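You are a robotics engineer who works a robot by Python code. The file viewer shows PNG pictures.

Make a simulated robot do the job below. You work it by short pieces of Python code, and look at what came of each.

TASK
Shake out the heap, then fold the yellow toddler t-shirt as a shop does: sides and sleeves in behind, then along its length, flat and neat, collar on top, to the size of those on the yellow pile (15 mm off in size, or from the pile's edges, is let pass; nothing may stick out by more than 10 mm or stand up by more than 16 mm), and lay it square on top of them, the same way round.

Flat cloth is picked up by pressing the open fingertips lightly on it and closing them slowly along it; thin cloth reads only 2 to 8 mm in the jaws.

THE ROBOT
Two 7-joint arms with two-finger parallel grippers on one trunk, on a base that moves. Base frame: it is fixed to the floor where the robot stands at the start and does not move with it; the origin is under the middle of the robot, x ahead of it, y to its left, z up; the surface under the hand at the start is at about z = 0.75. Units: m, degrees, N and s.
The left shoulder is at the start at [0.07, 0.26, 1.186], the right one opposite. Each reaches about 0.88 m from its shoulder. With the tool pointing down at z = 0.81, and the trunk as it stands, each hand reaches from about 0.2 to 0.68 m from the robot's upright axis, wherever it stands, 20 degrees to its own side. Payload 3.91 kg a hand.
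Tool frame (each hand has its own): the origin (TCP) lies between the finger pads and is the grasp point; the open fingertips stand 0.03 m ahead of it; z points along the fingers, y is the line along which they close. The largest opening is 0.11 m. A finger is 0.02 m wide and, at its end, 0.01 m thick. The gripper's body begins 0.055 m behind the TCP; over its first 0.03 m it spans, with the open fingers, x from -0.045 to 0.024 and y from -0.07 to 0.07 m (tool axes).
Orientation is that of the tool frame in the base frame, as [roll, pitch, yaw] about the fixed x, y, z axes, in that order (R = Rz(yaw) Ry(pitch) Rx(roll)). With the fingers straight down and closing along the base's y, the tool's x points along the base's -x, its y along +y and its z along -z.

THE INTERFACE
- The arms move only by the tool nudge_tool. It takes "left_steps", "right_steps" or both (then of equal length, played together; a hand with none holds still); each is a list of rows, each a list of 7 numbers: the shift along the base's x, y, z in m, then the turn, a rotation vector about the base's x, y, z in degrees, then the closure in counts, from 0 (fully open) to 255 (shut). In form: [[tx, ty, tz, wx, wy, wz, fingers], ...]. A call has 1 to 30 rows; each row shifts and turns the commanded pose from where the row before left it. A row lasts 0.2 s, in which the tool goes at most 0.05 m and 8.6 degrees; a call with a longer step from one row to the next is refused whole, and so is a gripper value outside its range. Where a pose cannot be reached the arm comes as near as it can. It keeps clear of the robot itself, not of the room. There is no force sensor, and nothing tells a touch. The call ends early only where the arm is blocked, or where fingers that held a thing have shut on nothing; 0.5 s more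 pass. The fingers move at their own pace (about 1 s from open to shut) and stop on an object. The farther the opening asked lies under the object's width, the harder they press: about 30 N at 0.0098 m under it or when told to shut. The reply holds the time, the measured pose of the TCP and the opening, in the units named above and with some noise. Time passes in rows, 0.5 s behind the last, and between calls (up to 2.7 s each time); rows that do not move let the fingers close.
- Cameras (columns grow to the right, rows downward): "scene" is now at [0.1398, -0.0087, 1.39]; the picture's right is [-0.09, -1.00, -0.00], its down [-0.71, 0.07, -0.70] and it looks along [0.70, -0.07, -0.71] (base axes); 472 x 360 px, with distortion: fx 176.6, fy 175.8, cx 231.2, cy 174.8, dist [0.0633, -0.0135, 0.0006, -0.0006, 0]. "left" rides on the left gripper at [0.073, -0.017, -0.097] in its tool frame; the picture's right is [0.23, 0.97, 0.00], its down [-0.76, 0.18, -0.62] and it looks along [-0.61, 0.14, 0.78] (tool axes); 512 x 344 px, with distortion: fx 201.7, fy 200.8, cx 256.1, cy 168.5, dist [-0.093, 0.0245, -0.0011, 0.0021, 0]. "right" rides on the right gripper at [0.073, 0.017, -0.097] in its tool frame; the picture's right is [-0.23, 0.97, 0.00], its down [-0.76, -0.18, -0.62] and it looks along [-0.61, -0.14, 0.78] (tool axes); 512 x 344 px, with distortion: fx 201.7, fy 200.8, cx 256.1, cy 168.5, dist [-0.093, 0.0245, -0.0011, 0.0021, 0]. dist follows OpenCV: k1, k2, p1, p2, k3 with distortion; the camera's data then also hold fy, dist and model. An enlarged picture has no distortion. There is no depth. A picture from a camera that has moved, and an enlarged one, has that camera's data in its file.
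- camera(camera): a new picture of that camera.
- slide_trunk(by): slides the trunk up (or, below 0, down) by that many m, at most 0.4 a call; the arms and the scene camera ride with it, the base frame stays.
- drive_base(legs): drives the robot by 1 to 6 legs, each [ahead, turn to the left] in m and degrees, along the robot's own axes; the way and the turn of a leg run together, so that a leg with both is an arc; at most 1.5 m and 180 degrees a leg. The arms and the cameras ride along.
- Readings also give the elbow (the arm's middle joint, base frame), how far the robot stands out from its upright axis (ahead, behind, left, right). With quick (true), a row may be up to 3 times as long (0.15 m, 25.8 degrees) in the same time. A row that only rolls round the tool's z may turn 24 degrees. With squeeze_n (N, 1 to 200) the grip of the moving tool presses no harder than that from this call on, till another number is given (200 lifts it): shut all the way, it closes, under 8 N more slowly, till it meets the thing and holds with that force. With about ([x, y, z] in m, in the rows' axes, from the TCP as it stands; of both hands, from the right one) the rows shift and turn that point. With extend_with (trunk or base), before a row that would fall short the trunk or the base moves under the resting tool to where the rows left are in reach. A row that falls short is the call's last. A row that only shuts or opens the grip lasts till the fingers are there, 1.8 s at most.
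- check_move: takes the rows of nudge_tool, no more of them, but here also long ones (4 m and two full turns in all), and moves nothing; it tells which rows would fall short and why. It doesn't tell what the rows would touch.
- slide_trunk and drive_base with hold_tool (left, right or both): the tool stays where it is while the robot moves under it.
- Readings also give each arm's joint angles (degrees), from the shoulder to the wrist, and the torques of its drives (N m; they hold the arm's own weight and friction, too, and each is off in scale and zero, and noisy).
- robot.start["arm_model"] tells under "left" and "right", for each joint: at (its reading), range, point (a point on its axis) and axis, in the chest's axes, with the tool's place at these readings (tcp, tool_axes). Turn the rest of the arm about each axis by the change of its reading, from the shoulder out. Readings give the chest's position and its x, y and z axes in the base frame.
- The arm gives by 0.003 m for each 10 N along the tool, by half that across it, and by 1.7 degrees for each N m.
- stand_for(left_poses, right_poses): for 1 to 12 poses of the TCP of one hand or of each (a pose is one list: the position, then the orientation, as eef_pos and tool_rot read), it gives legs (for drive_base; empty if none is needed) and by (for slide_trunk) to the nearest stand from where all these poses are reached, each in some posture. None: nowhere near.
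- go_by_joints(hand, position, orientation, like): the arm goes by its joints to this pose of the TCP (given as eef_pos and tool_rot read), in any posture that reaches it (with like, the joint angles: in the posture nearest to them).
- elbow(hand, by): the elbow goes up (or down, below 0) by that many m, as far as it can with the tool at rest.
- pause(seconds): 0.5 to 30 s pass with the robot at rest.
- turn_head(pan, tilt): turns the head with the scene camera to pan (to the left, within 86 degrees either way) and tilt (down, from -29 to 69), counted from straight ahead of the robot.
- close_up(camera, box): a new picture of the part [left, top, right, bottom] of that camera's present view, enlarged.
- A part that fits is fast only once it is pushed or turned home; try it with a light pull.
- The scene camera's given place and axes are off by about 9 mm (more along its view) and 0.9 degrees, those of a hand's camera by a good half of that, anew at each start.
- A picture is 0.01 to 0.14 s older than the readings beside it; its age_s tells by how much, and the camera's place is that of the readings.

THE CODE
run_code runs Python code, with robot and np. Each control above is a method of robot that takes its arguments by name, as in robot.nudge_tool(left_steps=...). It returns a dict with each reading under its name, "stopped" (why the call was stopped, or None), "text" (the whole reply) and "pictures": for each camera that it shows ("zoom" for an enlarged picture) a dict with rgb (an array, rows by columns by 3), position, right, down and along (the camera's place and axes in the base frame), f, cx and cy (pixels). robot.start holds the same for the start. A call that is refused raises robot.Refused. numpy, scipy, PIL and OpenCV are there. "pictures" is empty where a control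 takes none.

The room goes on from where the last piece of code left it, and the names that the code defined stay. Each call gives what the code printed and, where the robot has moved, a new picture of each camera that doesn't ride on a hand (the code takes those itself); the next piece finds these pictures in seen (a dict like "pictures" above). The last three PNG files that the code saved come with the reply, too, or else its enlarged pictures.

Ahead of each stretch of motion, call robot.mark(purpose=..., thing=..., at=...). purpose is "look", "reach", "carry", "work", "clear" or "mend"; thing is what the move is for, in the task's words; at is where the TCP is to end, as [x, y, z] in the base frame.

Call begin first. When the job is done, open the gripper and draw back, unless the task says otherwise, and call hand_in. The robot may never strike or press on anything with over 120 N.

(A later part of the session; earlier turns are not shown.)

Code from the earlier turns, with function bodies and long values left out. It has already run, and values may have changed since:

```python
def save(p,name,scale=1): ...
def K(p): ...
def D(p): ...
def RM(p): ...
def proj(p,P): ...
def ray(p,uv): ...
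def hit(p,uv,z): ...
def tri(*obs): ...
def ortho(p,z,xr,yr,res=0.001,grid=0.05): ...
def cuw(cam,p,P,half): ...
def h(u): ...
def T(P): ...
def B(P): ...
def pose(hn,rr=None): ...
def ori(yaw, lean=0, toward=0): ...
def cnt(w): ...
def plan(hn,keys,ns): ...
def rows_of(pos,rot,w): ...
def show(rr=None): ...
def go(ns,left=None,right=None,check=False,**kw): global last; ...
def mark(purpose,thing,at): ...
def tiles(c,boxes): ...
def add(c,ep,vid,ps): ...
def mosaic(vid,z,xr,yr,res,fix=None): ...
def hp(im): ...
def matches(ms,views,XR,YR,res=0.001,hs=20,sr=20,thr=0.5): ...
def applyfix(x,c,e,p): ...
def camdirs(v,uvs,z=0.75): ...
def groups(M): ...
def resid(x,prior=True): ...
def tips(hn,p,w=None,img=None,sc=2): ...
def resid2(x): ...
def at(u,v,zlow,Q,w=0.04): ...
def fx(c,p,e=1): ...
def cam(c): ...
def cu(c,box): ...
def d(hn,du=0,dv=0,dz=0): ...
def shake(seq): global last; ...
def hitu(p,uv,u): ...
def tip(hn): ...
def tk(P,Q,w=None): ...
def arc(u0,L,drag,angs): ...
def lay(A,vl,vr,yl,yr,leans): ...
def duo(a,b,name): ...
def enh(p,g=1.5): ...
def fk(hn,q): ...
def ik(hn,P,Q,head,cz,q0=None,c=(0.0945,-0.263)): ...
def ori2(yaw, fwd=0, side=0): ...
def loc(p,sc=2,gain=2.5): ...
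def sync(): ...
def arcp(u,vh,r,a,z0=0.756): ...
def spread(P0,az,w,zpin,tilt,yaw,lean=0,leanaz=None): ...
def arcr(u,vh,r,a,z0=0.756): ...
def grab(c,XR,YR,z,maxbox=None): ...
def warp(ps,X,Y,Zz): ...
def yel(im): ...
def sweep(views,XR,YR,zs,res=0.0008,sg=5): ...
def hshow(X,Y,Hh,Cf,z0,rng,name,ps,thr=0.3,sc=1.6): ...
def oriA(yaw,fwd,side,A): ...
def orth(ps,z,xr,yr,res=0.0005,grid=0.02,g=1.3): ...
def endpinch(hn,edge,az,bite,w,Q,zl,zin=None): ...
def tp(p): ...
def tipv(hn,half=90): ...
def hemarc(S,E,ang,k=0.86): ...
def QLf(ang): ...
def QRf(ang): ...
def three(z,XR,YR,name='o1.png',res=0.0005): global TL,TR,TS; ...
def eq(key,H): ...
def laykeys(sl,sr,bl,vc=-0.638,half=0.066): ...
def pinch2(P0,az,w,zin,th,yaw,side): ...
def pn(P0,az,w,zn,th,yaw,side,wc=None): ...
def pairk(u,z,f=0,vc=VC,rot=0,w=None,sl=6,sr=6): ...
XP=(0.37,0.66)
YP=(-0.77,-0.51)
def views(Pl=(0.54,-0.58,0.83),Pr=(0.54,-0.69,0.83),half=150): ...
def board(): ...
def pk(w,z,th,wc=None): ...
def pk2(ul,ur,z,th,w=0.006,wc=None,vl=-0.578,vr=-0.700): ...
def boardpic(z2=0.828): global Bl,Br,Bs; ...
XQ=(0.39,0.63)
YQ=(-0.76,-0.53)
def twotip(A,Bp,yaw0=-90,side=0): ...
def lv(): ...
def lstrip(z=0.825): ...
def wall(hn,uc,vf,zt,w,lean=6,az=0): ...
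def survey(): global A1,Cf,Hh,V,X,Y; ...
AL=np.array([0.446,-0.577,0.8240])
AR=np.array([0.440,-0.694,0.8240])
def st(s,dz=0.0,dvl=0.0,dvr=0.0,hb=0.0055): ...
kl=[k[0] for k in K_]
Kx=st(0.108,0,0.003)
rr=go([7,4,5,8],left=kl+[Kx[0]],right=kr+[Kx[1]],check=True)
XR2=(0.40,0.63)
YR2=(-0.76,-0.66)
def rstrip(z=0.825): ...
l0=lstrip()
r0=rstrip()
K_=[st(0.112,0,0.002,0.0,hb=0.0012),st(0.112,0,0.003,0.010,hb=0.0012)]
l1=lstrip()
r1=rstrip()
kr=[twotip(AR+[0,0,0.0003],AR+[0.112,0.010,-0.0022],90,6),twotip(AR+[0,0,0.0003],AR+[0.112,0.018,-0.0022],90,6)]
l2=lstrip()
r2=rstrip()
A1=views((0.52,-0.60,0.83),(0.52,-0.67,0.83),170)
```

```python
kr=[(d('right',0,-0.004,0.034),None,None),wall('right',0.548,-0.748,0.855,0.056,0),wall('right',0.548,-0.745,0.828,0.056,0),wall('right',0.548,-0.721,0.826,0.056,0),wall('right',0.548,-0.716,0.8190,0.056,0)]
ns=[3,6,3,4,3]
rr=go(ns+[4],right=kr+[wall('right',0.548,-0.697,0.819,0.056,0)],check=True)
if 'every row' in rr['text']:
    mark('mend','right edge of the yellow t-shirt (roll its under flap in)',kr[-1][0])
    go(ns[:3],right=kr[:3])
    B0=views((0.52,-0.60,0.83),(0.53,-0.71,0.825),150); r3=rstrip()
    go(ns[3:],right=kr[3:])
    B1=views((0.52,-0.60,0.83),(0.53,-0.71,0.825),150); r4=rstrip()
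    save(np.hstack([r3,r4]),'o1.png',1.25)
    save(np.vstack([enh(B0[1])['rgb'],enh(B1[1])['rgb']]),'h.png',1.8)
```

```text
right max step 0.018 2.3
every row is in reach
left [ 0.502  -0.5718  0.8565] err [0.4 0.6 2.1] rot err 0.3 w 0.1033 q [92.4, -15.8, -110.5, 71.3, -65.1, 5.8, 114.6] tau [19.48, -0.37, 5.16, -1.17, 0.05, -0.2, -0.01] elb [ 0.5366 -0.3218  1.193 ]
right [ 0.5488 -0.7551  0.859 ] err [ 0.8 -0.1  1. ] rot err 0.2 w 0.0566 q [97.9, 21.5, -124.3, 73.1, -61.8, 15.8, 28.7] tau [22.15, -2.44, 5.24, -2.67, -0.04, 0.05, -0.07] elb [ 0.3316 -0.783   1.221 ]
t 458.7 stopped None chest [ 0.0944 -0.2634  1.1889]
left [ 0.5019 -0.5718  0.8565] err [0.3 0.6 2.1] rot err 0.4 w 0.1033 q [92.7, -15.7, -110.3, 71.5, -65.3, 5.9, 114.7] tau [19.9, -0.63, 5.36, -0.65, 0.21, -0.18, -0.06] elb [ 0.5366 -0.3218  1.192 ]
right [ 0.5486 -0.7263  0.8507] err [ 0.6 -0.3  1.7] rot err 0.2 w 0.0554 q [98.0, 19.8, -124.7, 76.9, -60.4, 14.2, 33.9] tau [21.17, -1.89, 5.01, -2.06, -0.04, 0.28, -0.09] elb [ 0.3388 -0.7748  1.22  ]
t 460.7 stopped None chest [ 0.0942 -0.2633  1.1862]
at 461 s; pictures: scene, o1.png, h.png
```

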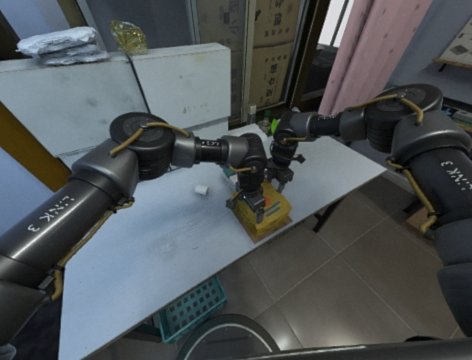

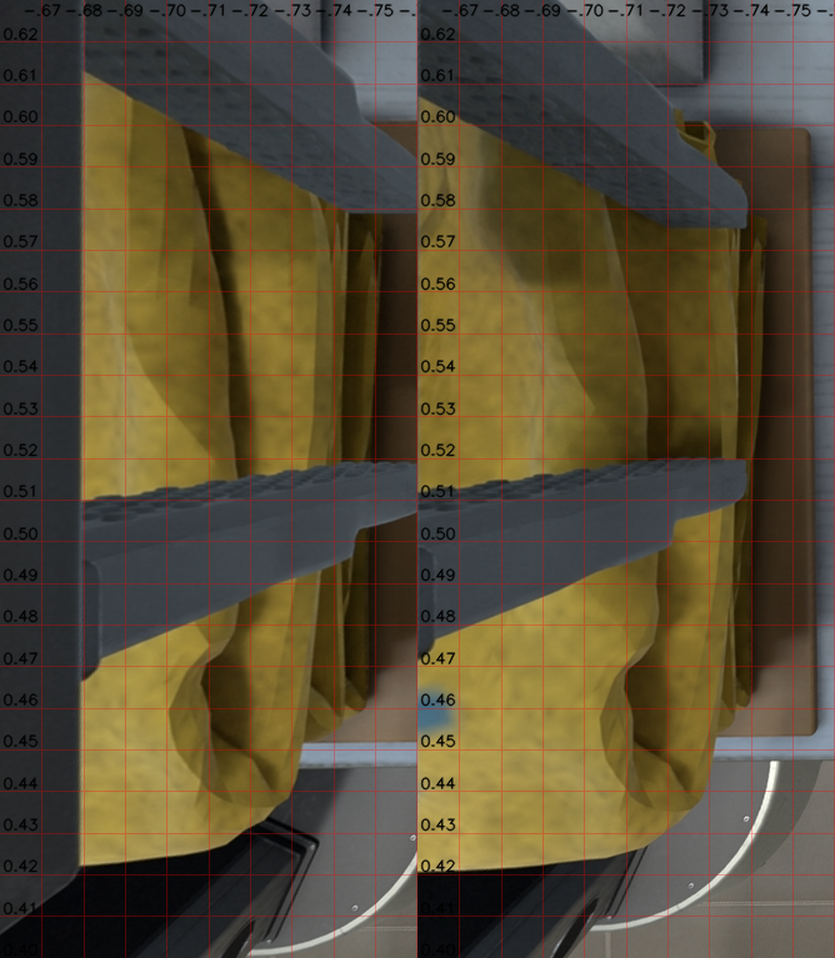

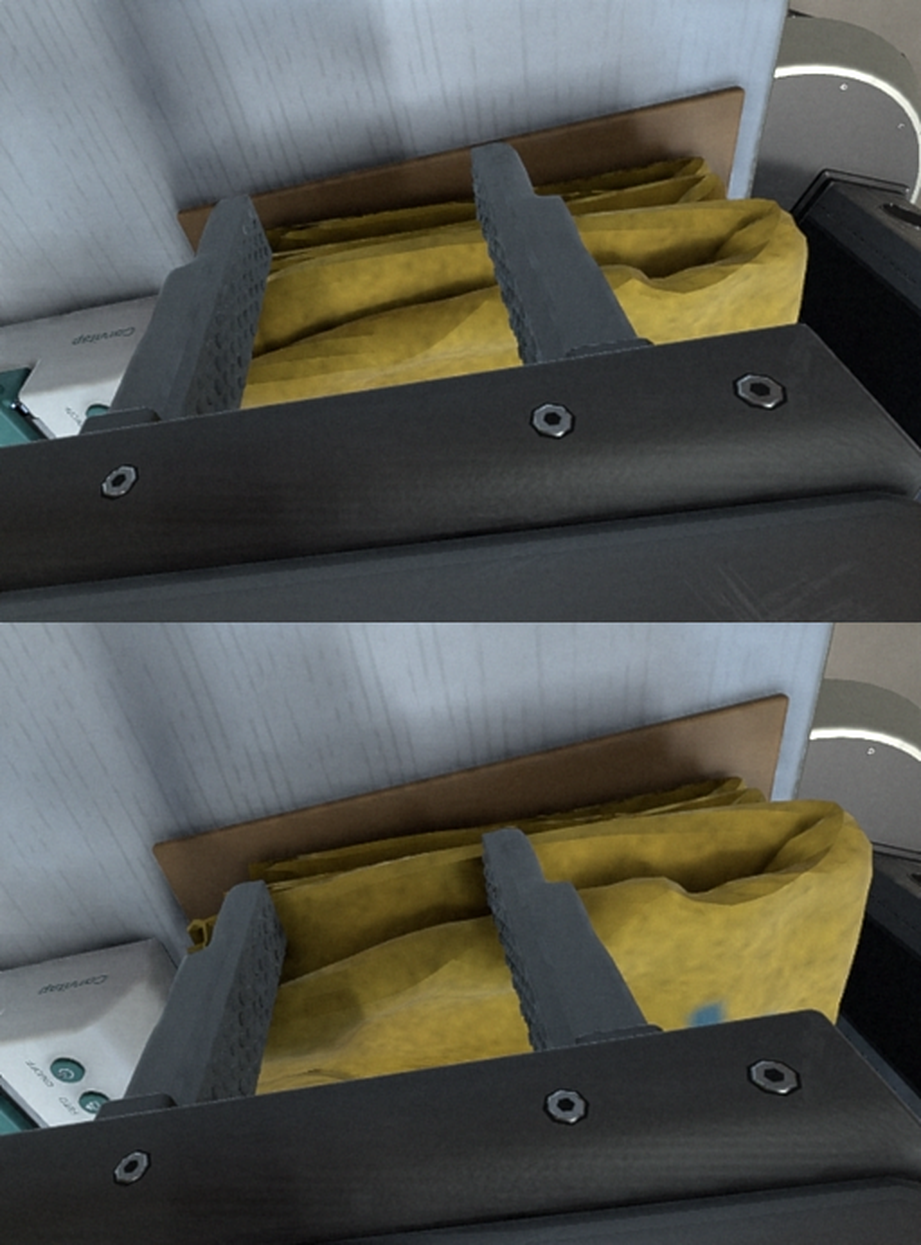

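```python
go([5],right=[wall('right',0.548,-0.704,0.8195,0.056,0)])
B2=views((0.52,-0.60,0.83),(0.53,-0.71,0.825),150); r5=rstrip()
save(np.hstack([r4,r5]),'o1.png',1.25)
save(np.vstack([enh(B1[1])['rgb'],enh(B2[1])['rgb']]),'h.png',1.8)
```

```text
left [ 0.5018 -0.5718  0.8565] err [0.2 0.6 2.1] rot err 0.4 w 0.1033 q [92.7, -15.7, -110.3, 71.5, -65.3, 5.9, 114.7] tau [19.86, 0.16, 5.28, -1.27, 0.25, -0.23, -0.05] elb [ 0.5366 -0.3218  1.192 ]
right [ 0.5486 -0.7137  0.851 ] err [0.6 0.3 1.5] rot err 0.3 w 0.0557 q [97.9, 19.2, -123.9, 78.1, -60.8, 13.4, 35.6] tau [21.1, -2.94, 6.12, -2.65, 0.22, 0.33, -0.13] elb [ 0.3413 -0.7711  1.22  ]
t 462.2 stopped None chest [ 0.0941 -0.2632  1.1862]
at 464 s; pictures: scene, o1.png, h.png
```

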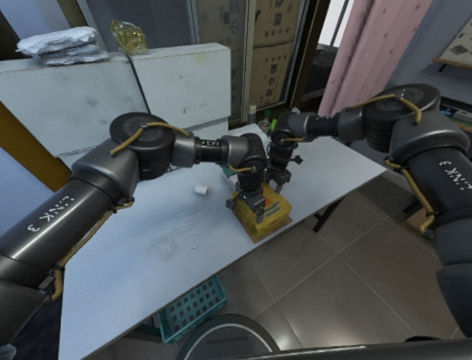

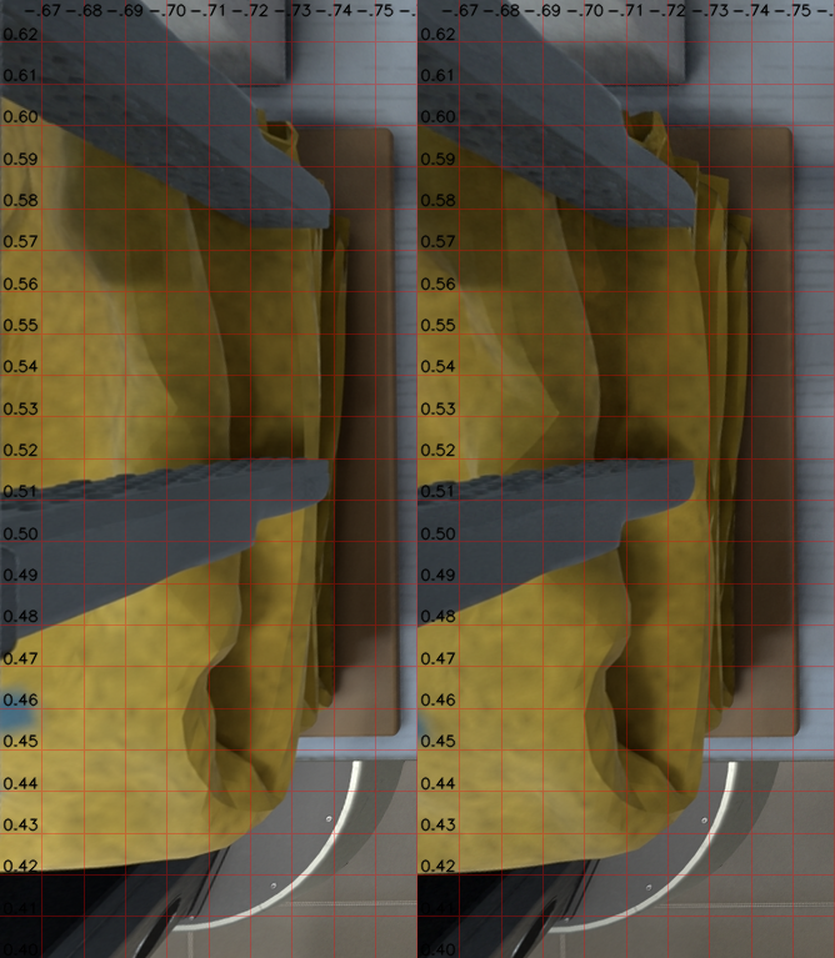

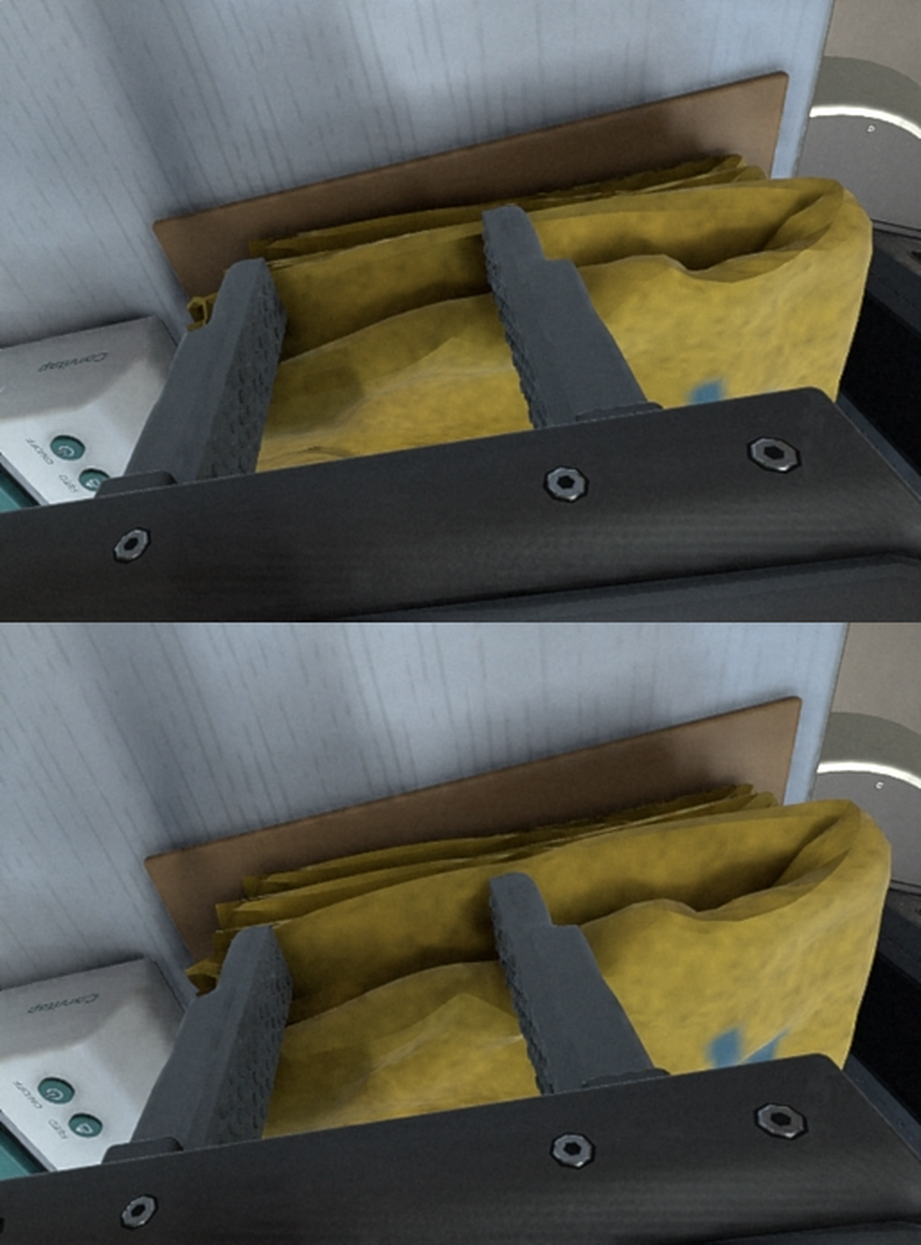

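```python
go([4],right=[wall('right',0.547,-0.696,0.8195,0.056,0,-2)])
r6=rstrip()
go([2,2,3],right=[wall('right',0.547,-0.698,0.832,0.056,0,-2),wall('right',0.547,-0.722,0.848,0.056,2,-1),wall('right',0.53,-0.722,0.885,0.056,6,0)])
B3=views((0.52,-0.60,0.83),(0.53,-0.69,0.825),150); r7=rstrip()
save(np.hstack([r5,r6,r7]),'o1.png',1.25)
save(np.vstack([enh(B3[0])['rgb'],enh(B3[1])['rgb']]),'h.png',1.8)
```

```text
left [ 0.5019 -0.5717  0.8565] err [0.3 0.7 2.1] rot err 0.4 w 0.1033 q [92.7, -15.7, -110.3, 71.5, -65.3, 6.0, 114.7] tau [20.14, -1.05, 6.2, -1.45, 0.24, -0.1, 0.1] elb [ 0.5366 -0.3218  1.192 ]
right [ 0.5471 -0.7059  0.8511] err [0.5 0.1 1.6] rot err 0.3 w 0.0557 q [97.7, 19.1, -122.8, 79.5, -61.5, 12.3, 38.9] tau [20.38, -2.44, 5.01, -2.21, 0.07, 0.28, -0.17] elb [ 0.3424 -0.7703  1.219 ]
t 465.1 stopped None chest [ 0.0943 -0.2633  1.1862]
left [ 0.5021 -0.5717  0.8564] err [0.5 0.6 2. ] rot err 0.3 w 0.1033 q [92.7, -15.7, -110.3, 71.5, -65.3, 6.0, 114.7] tau [20.32, -0.61, 5.64, -0.98, 0.28, -0.02, 0.02] elb [ 0.5366 -0.3218  1.192 ]
right [ 0.5305 -0.7344  0.9146] err [0.5 0.7 0.8] rot err 0.2 w 0.0557 q [103.9, 26.6, -120.5, 82.3, -64.1, 20.5, 32.0] tau [20.8, -3.27, 5.52, -3.1, -0.04, 0.31, -0.11] elb [ 0.3037 -0.8035  1.255 ]
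t 467.0 stopped None chest [ 0.0946 -0.2632  1.1862]
at 467 s; pictures: scene, o1.png, h.png
```

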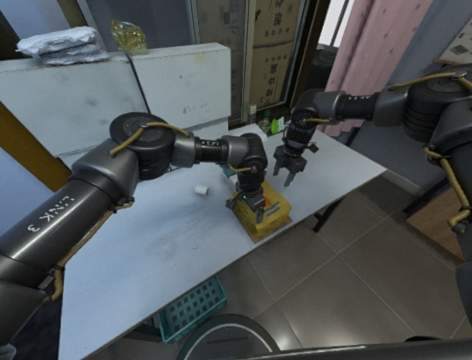

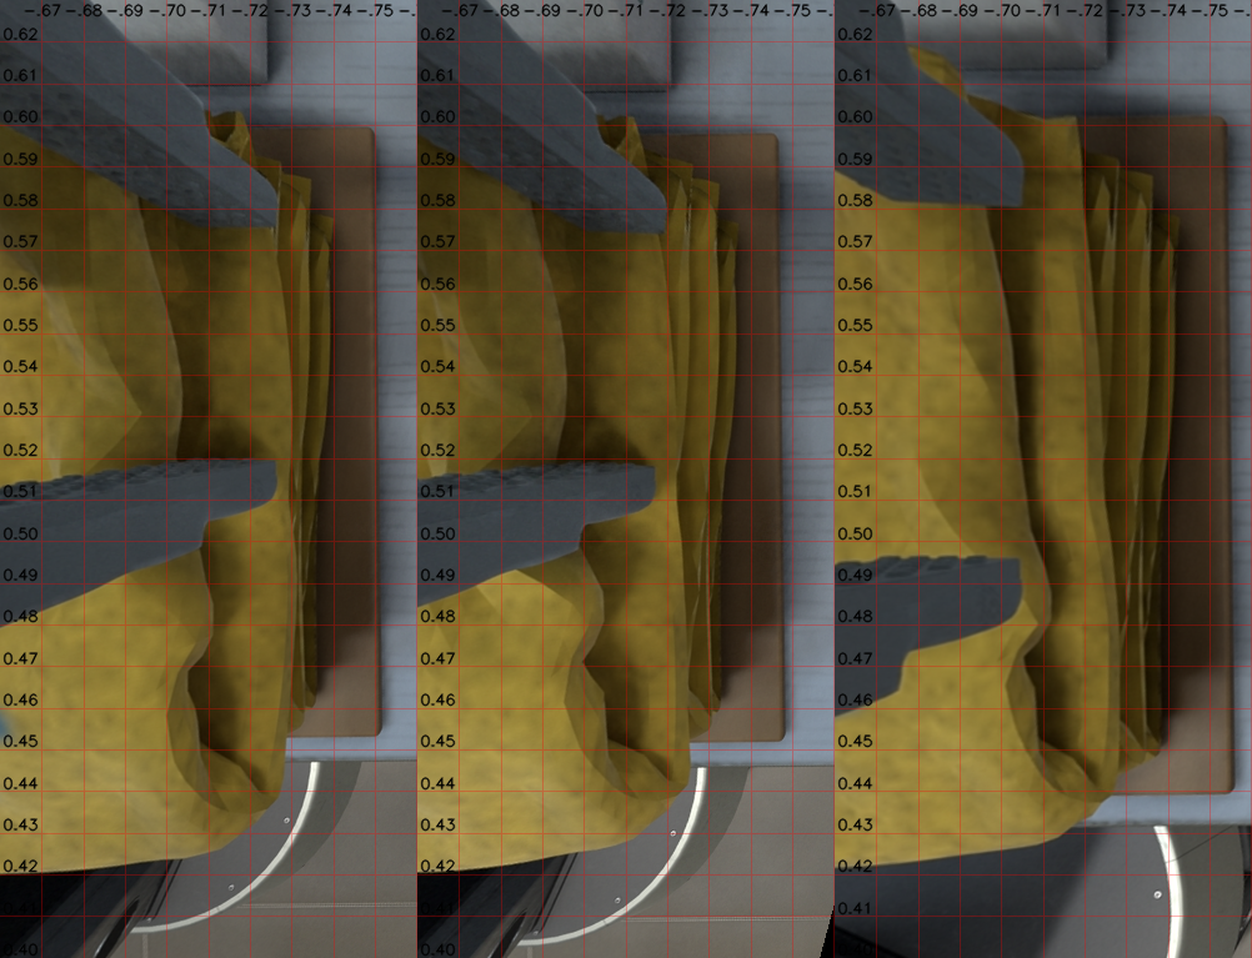

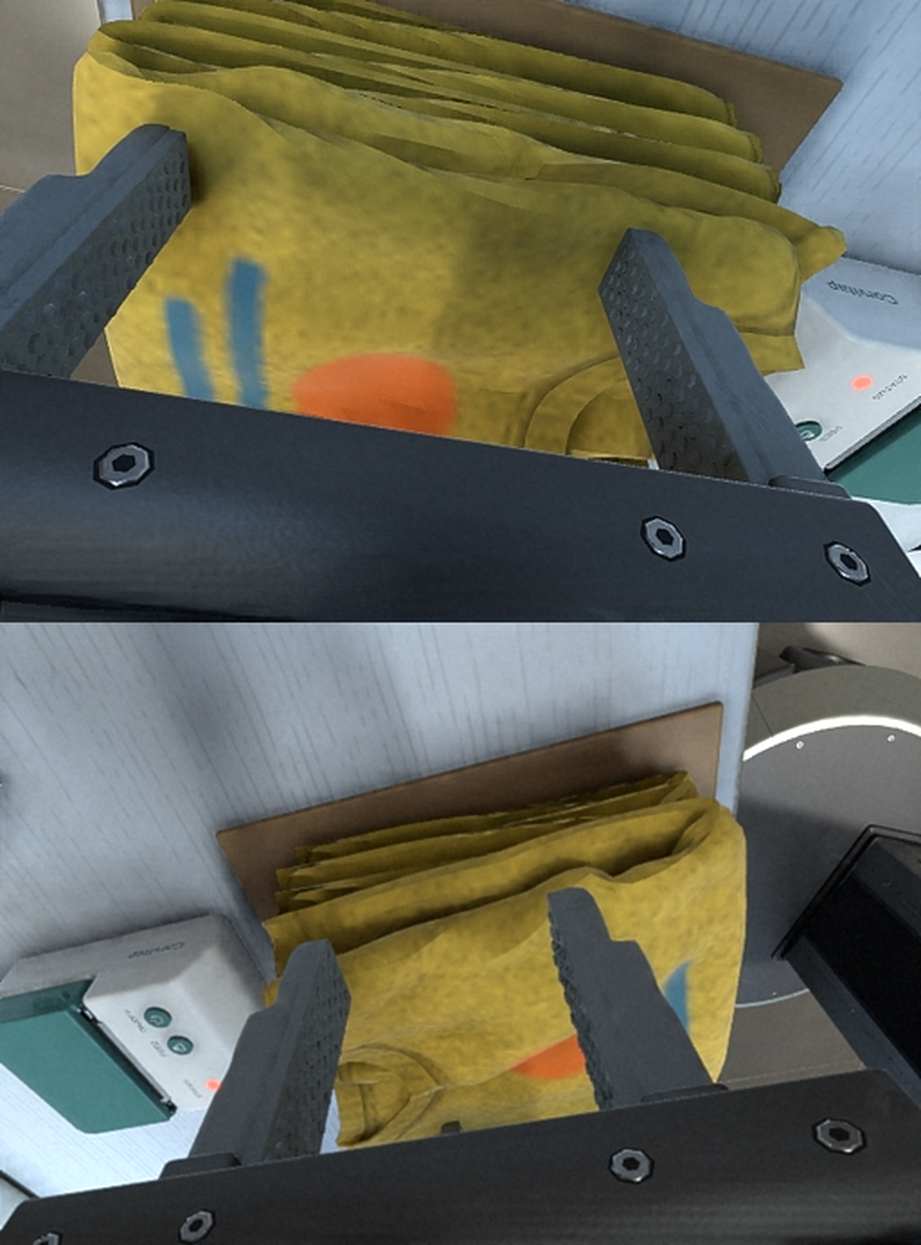

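```python
three(0.838,XP,YP,'o1.png')
X,Y,Hh,Cf=sweep([TS,TL,TR],XQ,YQ,np.arange(0.805,0.875,0.001))
hshow(X,Y,Hh,Cf,0.815,0.05,'hm.png',TR,sc=2.2)
p=cam('scene'); save(enh(cuw('scene',p,[0.52,-0.66,0.83],42)),'s.png',2)
```

```text
at 467 s; pictures: o1.png, hm.png, s.png
```

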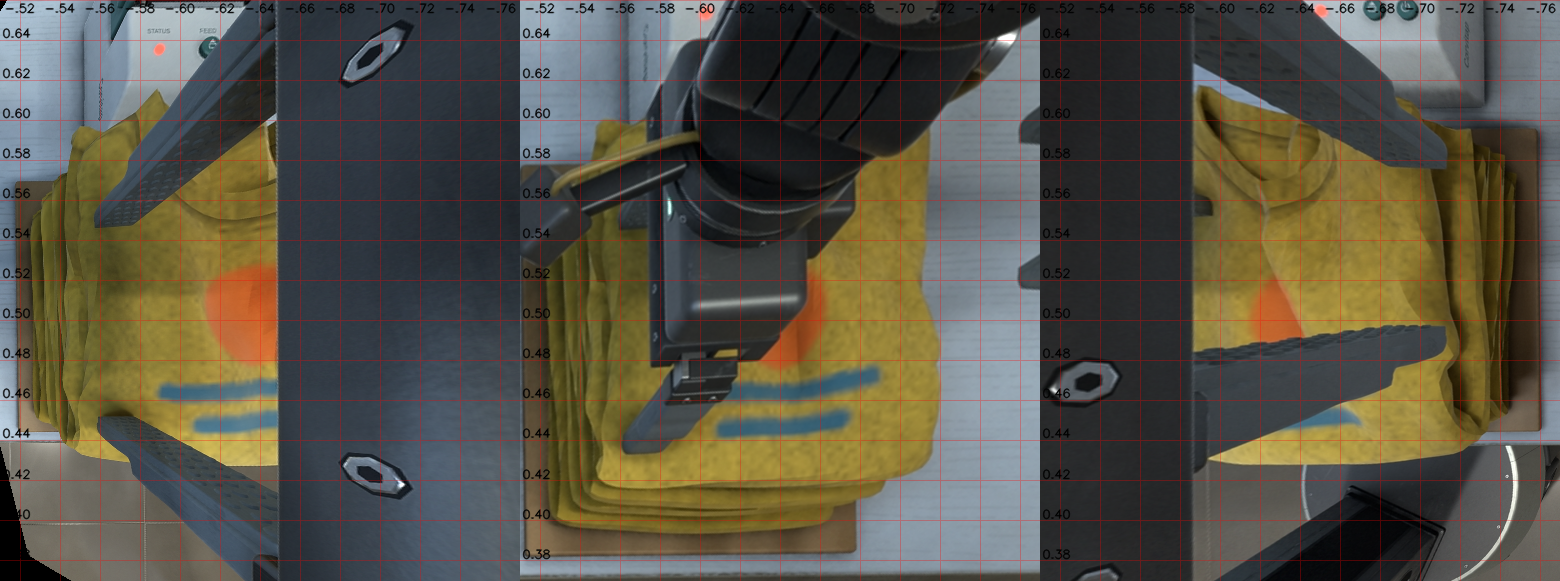

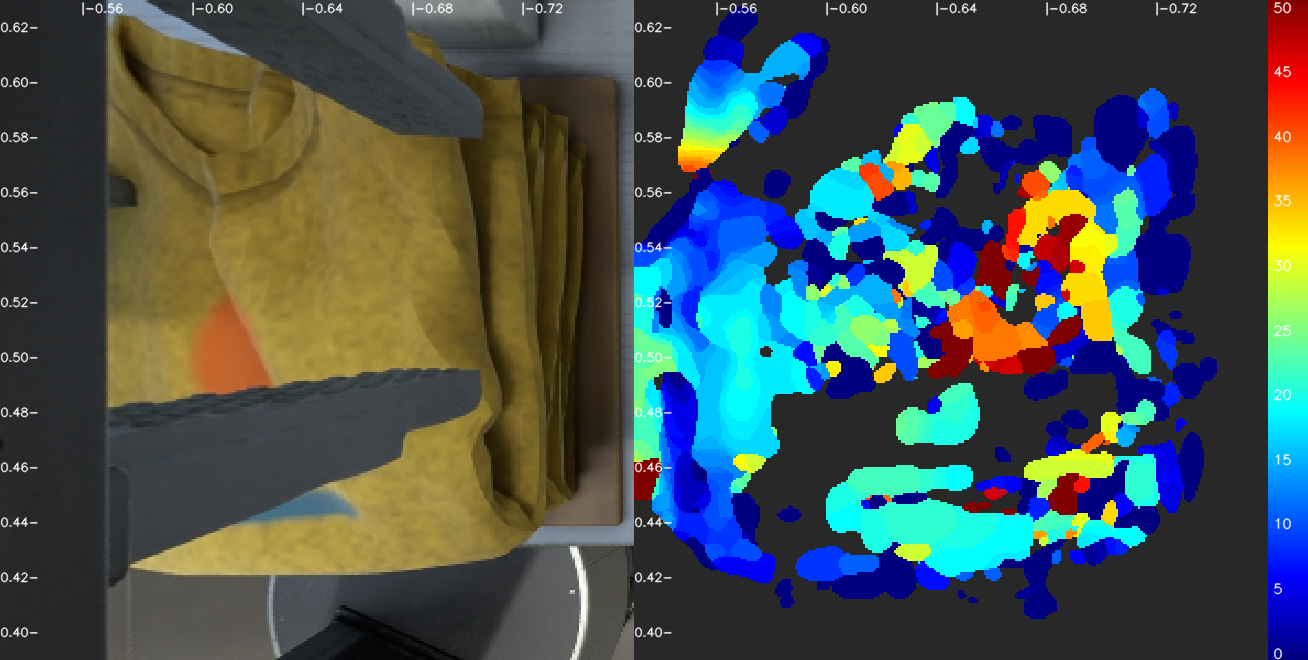

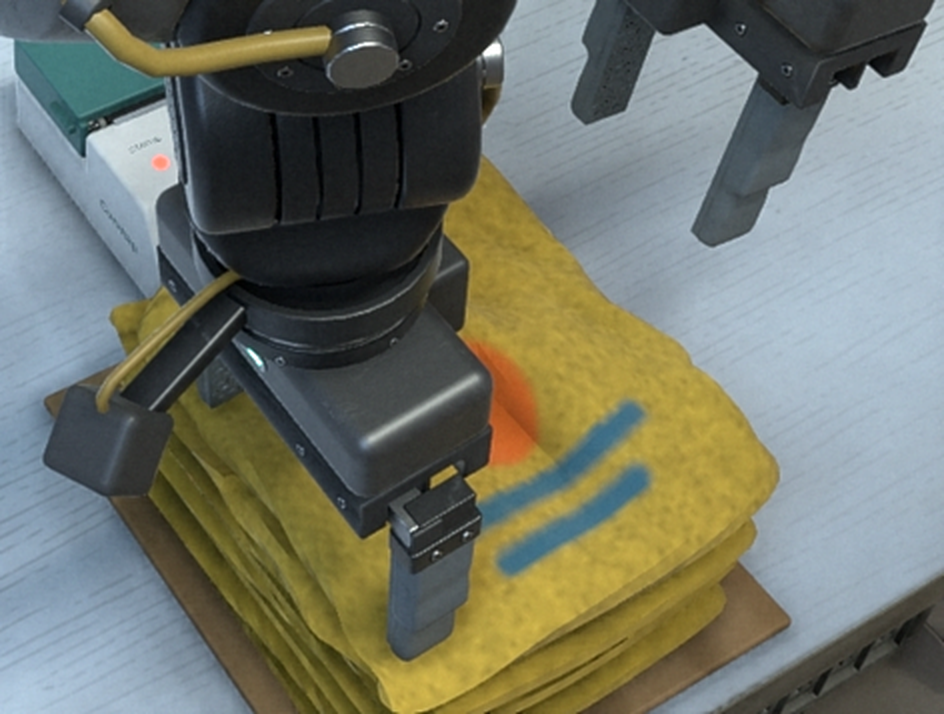

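```python
A2_=np.array([0.495,-0.680,0.8300]); B2_=np.array([0.572,-0.674,0.8290])
def rt(da,db,dz=0): return twotip(A2_+[0,da,dz],B2_+[0,db,dz],90,11)
kr=[rt(0.004,0.006,0.036),rt(0.001,0.002,0.012),rt(-0.002,-0.003,0),rt(-0.010,-0.016,0)]
ns=[4,3,3,5]
rr=go(ns,right=kr,check=True)
if 'every row' in rr['text']:
    mark('work','yellow t-shirt on the pile (smooth the front out to the right)',kr[-1][0])
    go(ns,right=kr)
    B4=views((0.52,-0.60,0.83),(0.53,-0.69,0.825),170); r8=rstrip()
    save(np.hstack([r7,r8]),'o1.png',1.25)
    save(np.vstack([enh(B4[0])['rgb'],enh(B4[1])['rgb']]),'h.png',1.8)
    save(enh(B4[2]),'s.png',2)
```

```text
right max step 0.019 2.3
every row is in reach
left [ 0.5021 -0.5716  0.8565] err [0.5 0.7 2.1] rot err 0.3 w 0.1033 q [92.4, -15.8, -110.6, 71.3, -65.1, 5.7, 114.5] tau [20.12, 0.17, 5.64, -0.73, 0.25, -0.15, -0.02] elb [ 0.5366 -0.3218  1.193 ]
right [ 0.5339 -0.6954  0.8607] err [0.  0.3 1.8] rot err 0.3 w 0.0688 q [96.6, 24.4, -119.2, 80.5, -59.3, 19.5, 33.8] tau [21.33, -2.38, 5.08, -2.53, -0.13, -0.02, -0.09] elb [ 0.3199 -0.7956  1.215 ]
t 470.4 stopped None chest [ 0.0943 -0.2631  1.1895]
at 470 s; pictures: scene, o1.png, h.png, s.png
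```

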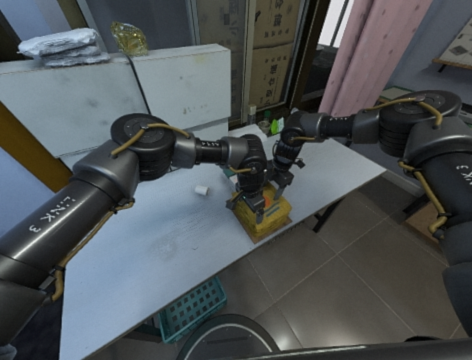

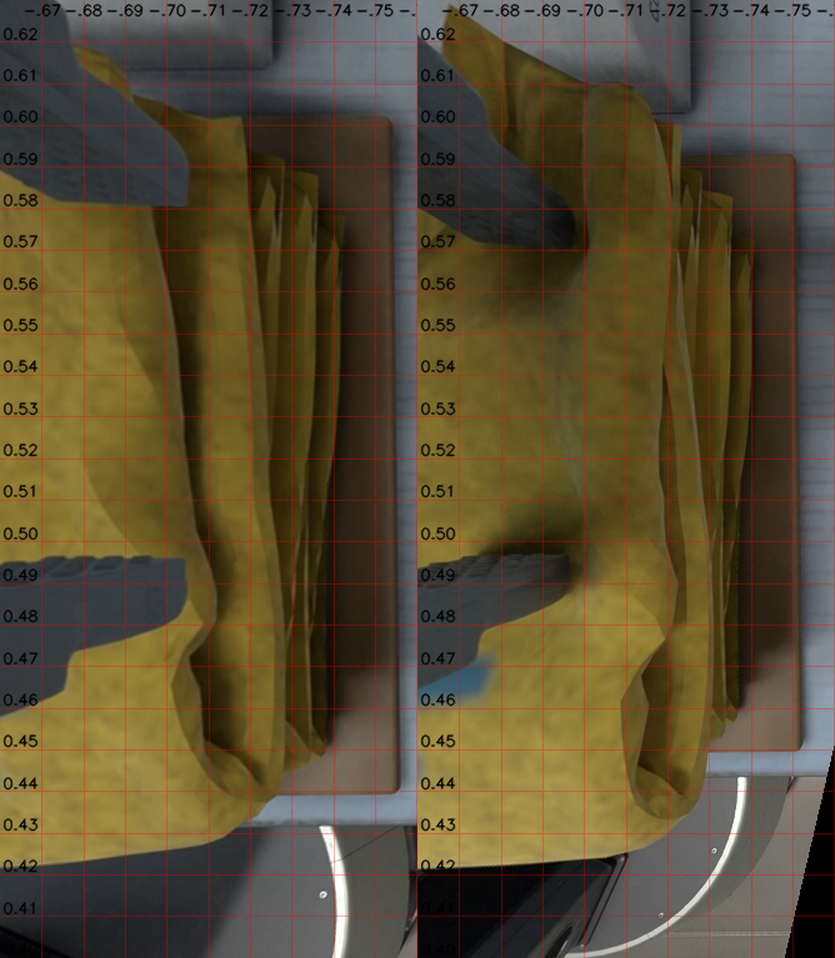

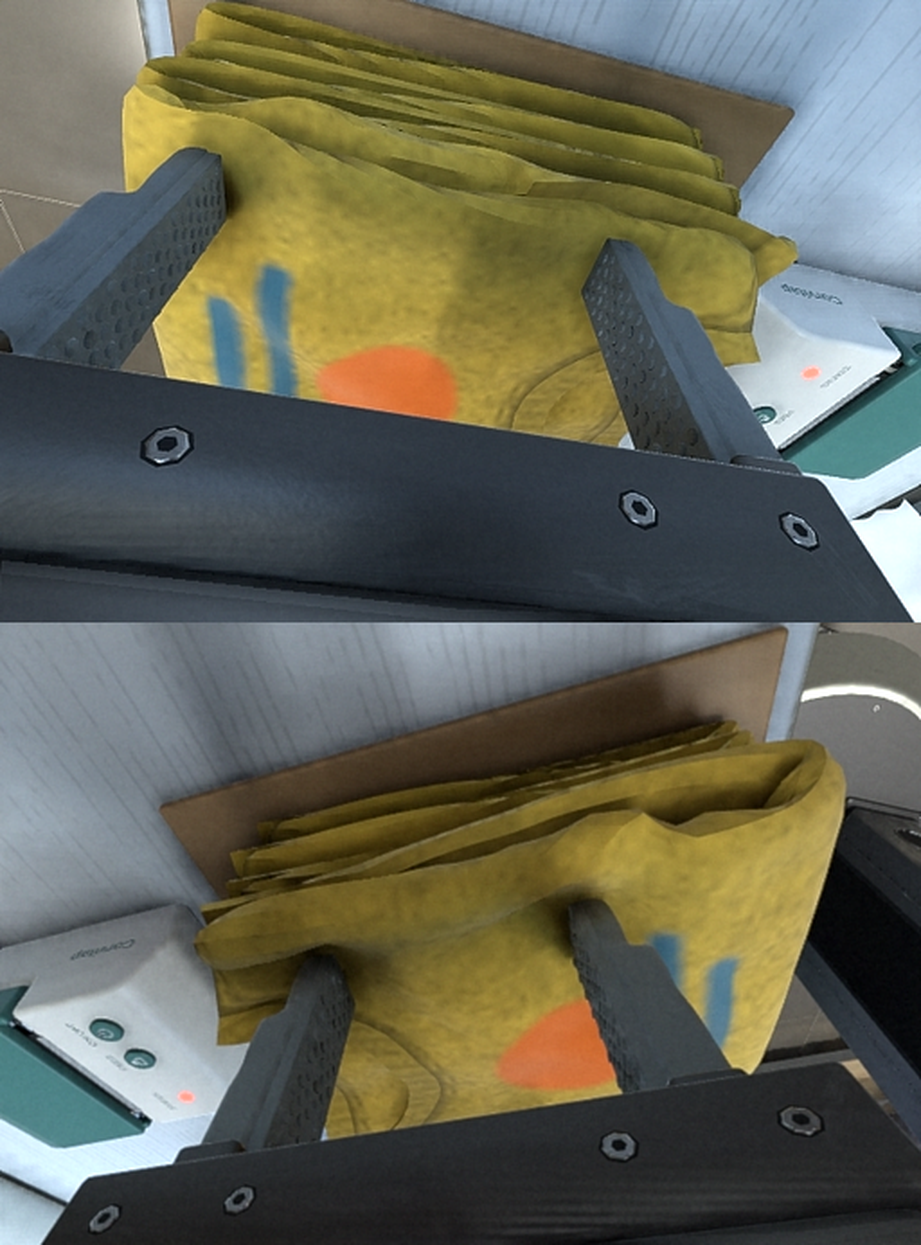

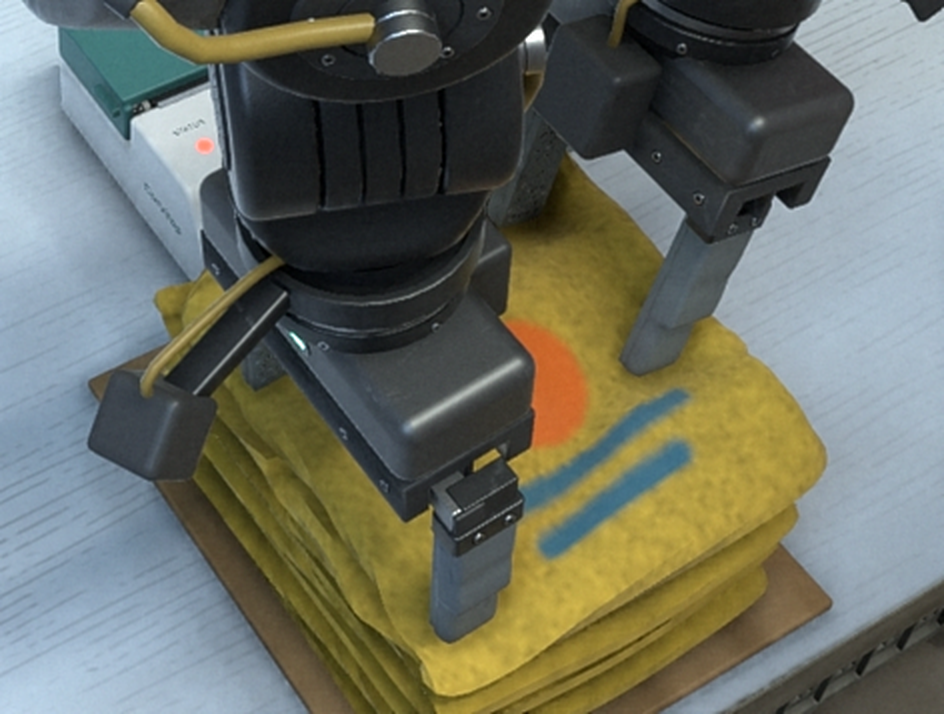

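```python
QL=ori2(-90,-3,-10); QR=ori2(90,-3,8)
kl=[(d('left',0,0,0.03),None,None),(at(0.575,-0.525,0.905,QL,0.11),QL,0.11)]
kr=[(d('right',0,0,0.03),None,None),(at(0.56,-0.755,0.905,QR,0.11),QR,0.11)]
mark('clear','yellow t-shirt on the pile',kl[-1][0])
go([3,5],left=kl,right=kr)
survey()
```

```text
left [ 0.5773 -0.5188  0.9401] err [0.8 1.  0.6] rot err 0.1 w 0.1099 q [100.6, -0.4, -106.3, 80.5, -64.9, 13.0, 107.5] tau [22.49, 0.19, 6.82, -1.51, 0.44, 0.11, -0.11] elb [ 0.5918 -0.2392  1.251 ]
right [ 0.5616 -0.7589  0.9405] err [0.1 0.3 1.2] rot err 0.2 w 0.1099 q [105.1, 19.3, -126.8, 64.7, -66.2, 34.5, 22.0] tau [22.34, -2.54, 4.89, -3.95, -0.07, 0.23, -0.06] elb [ 0.3345 -0.7692  1.267 ]
t 473.0 stopped None chest [ 0.0947 -0.2633  1.1899]
at 473 s; pictures: scene, o1.png, h.png, hm.png
```

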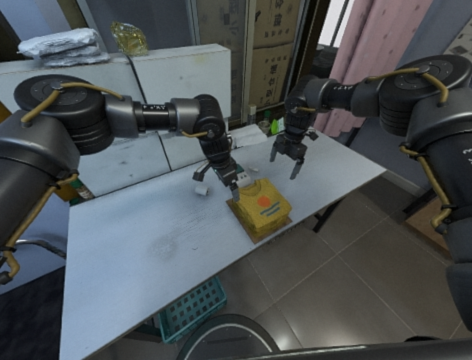

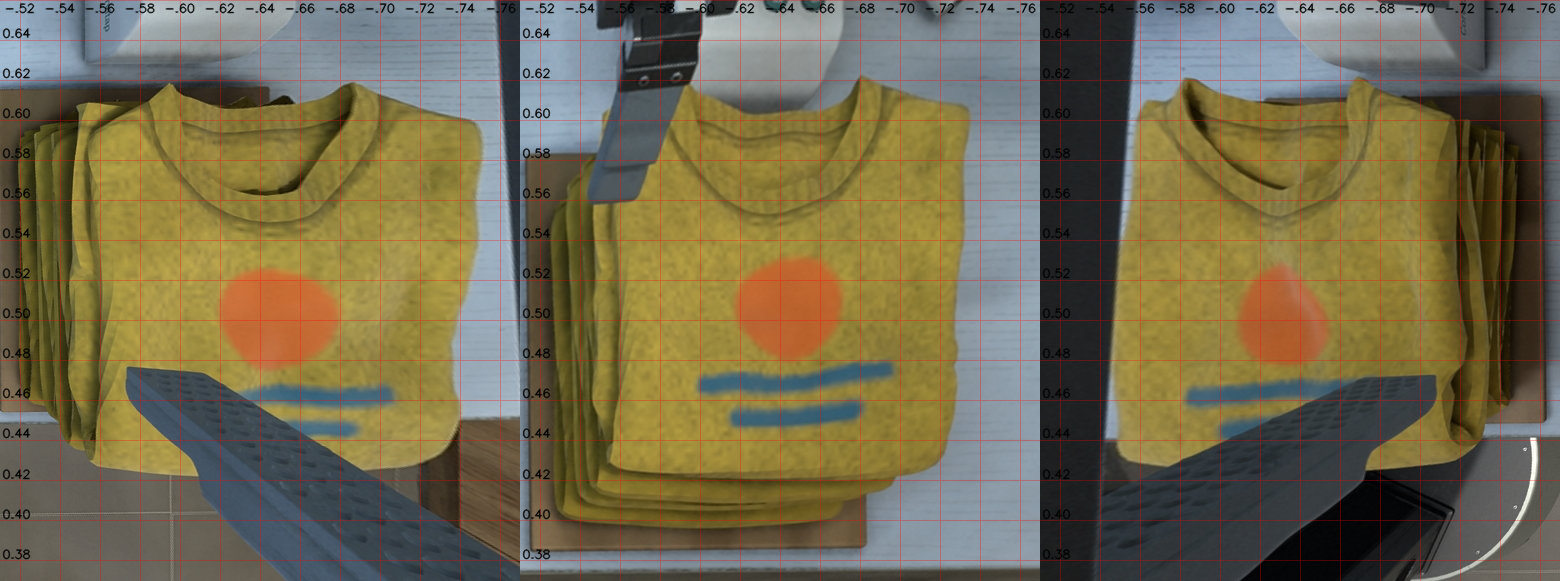

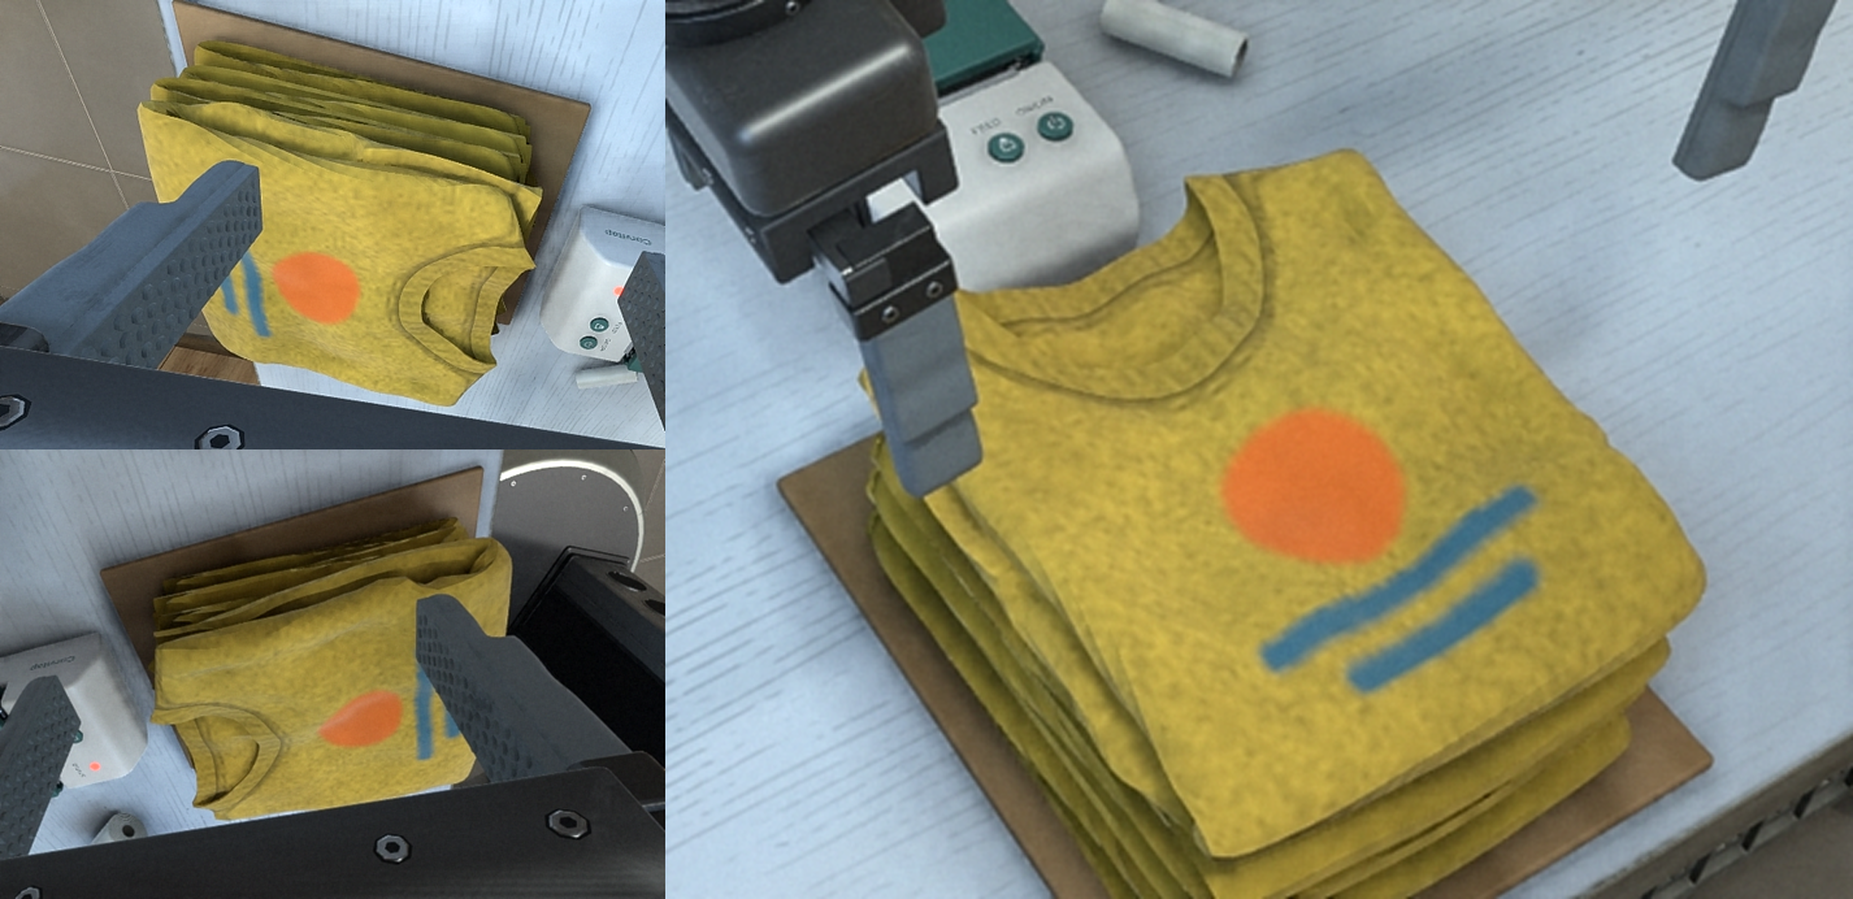

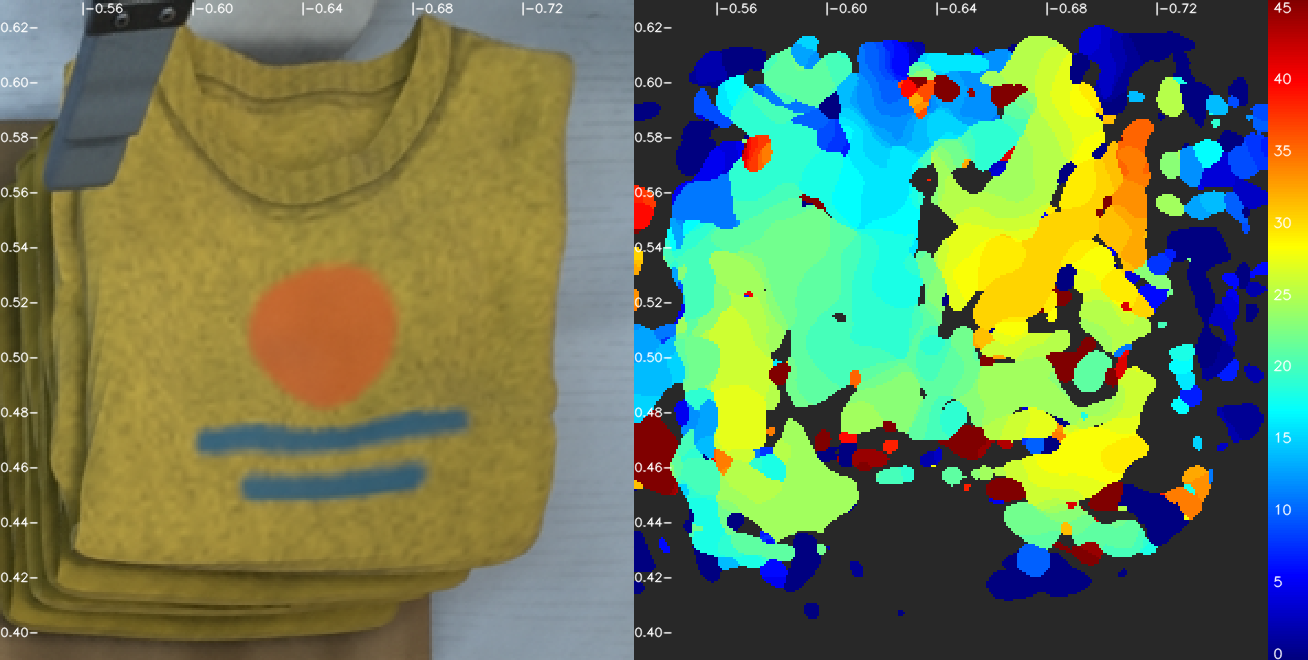

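```python
A3_=np.array([0.478,-0.705,0.8255])
def st3(s,dz=0,hb=0.003,dv=0): return twotip(A3_+[0,0,dz],A3_+[s,dv,dz+hb],90,2)
kr=[st3(0.024,0.036),st3(0.024,0),st3(0.06,0,0.003,0.001),st3(0.104,0,0.002,0.002),st3(0.104,0,0.0,0.002),st3(0.104,0.035,0.0,0.002),(at(0.56,-0.755,0.905,QR,0.11),QR,0.11)]
ns=[7,4,5,6,2,3,5]
rr=go(ns,right=kr,check=True)
if 'every row' in rr['text']:
    mark('work','yellow t-shirt on the pile (iron the right edge flat)',kr[3][0])
    go(ns[:3],right=kr[:3])
    B4=views((0.52,-0.60,0.83),(0.53,-0.69,0.825),170); r9=rstrip()
    save(r9,'o1.png',1.25); save(enh(B4[2]),'s.png',2)
```

```text
right max step 0.020 2.1
every row is in reach
left [ 0.5773 -0.5192  0.94  ] err [0.7 0.6 0.5] rot err 0.1 w 0.1099 q [100.7, -0.5, -106.2, 80.4, -65.0, 13.2, 107.5] tau [23.57, 0.51, 7.58, -1.78, 0.49, -0.07, -0.05] elb [ 0.5918 -0.2393  1.25  ]
right [ 0.5056 -0.7055  0.8587] err [-0.9  0.   1.8] rot err 0.3 w 0.0506 q [99.0, 27.7, -120.9, 93.3, -59.5, 6.2, 40.3] tau [19.87, -2.66, 5.71, -2.3, 0.34, -0.06, -0.11] elb [ 0.3028 -0.8105  1.227 ]
t 476.5 stopped None chest [ 0.0945 -0.2633  1.1883]
at 477 s; pictures: scene, o1.png, s.png
```

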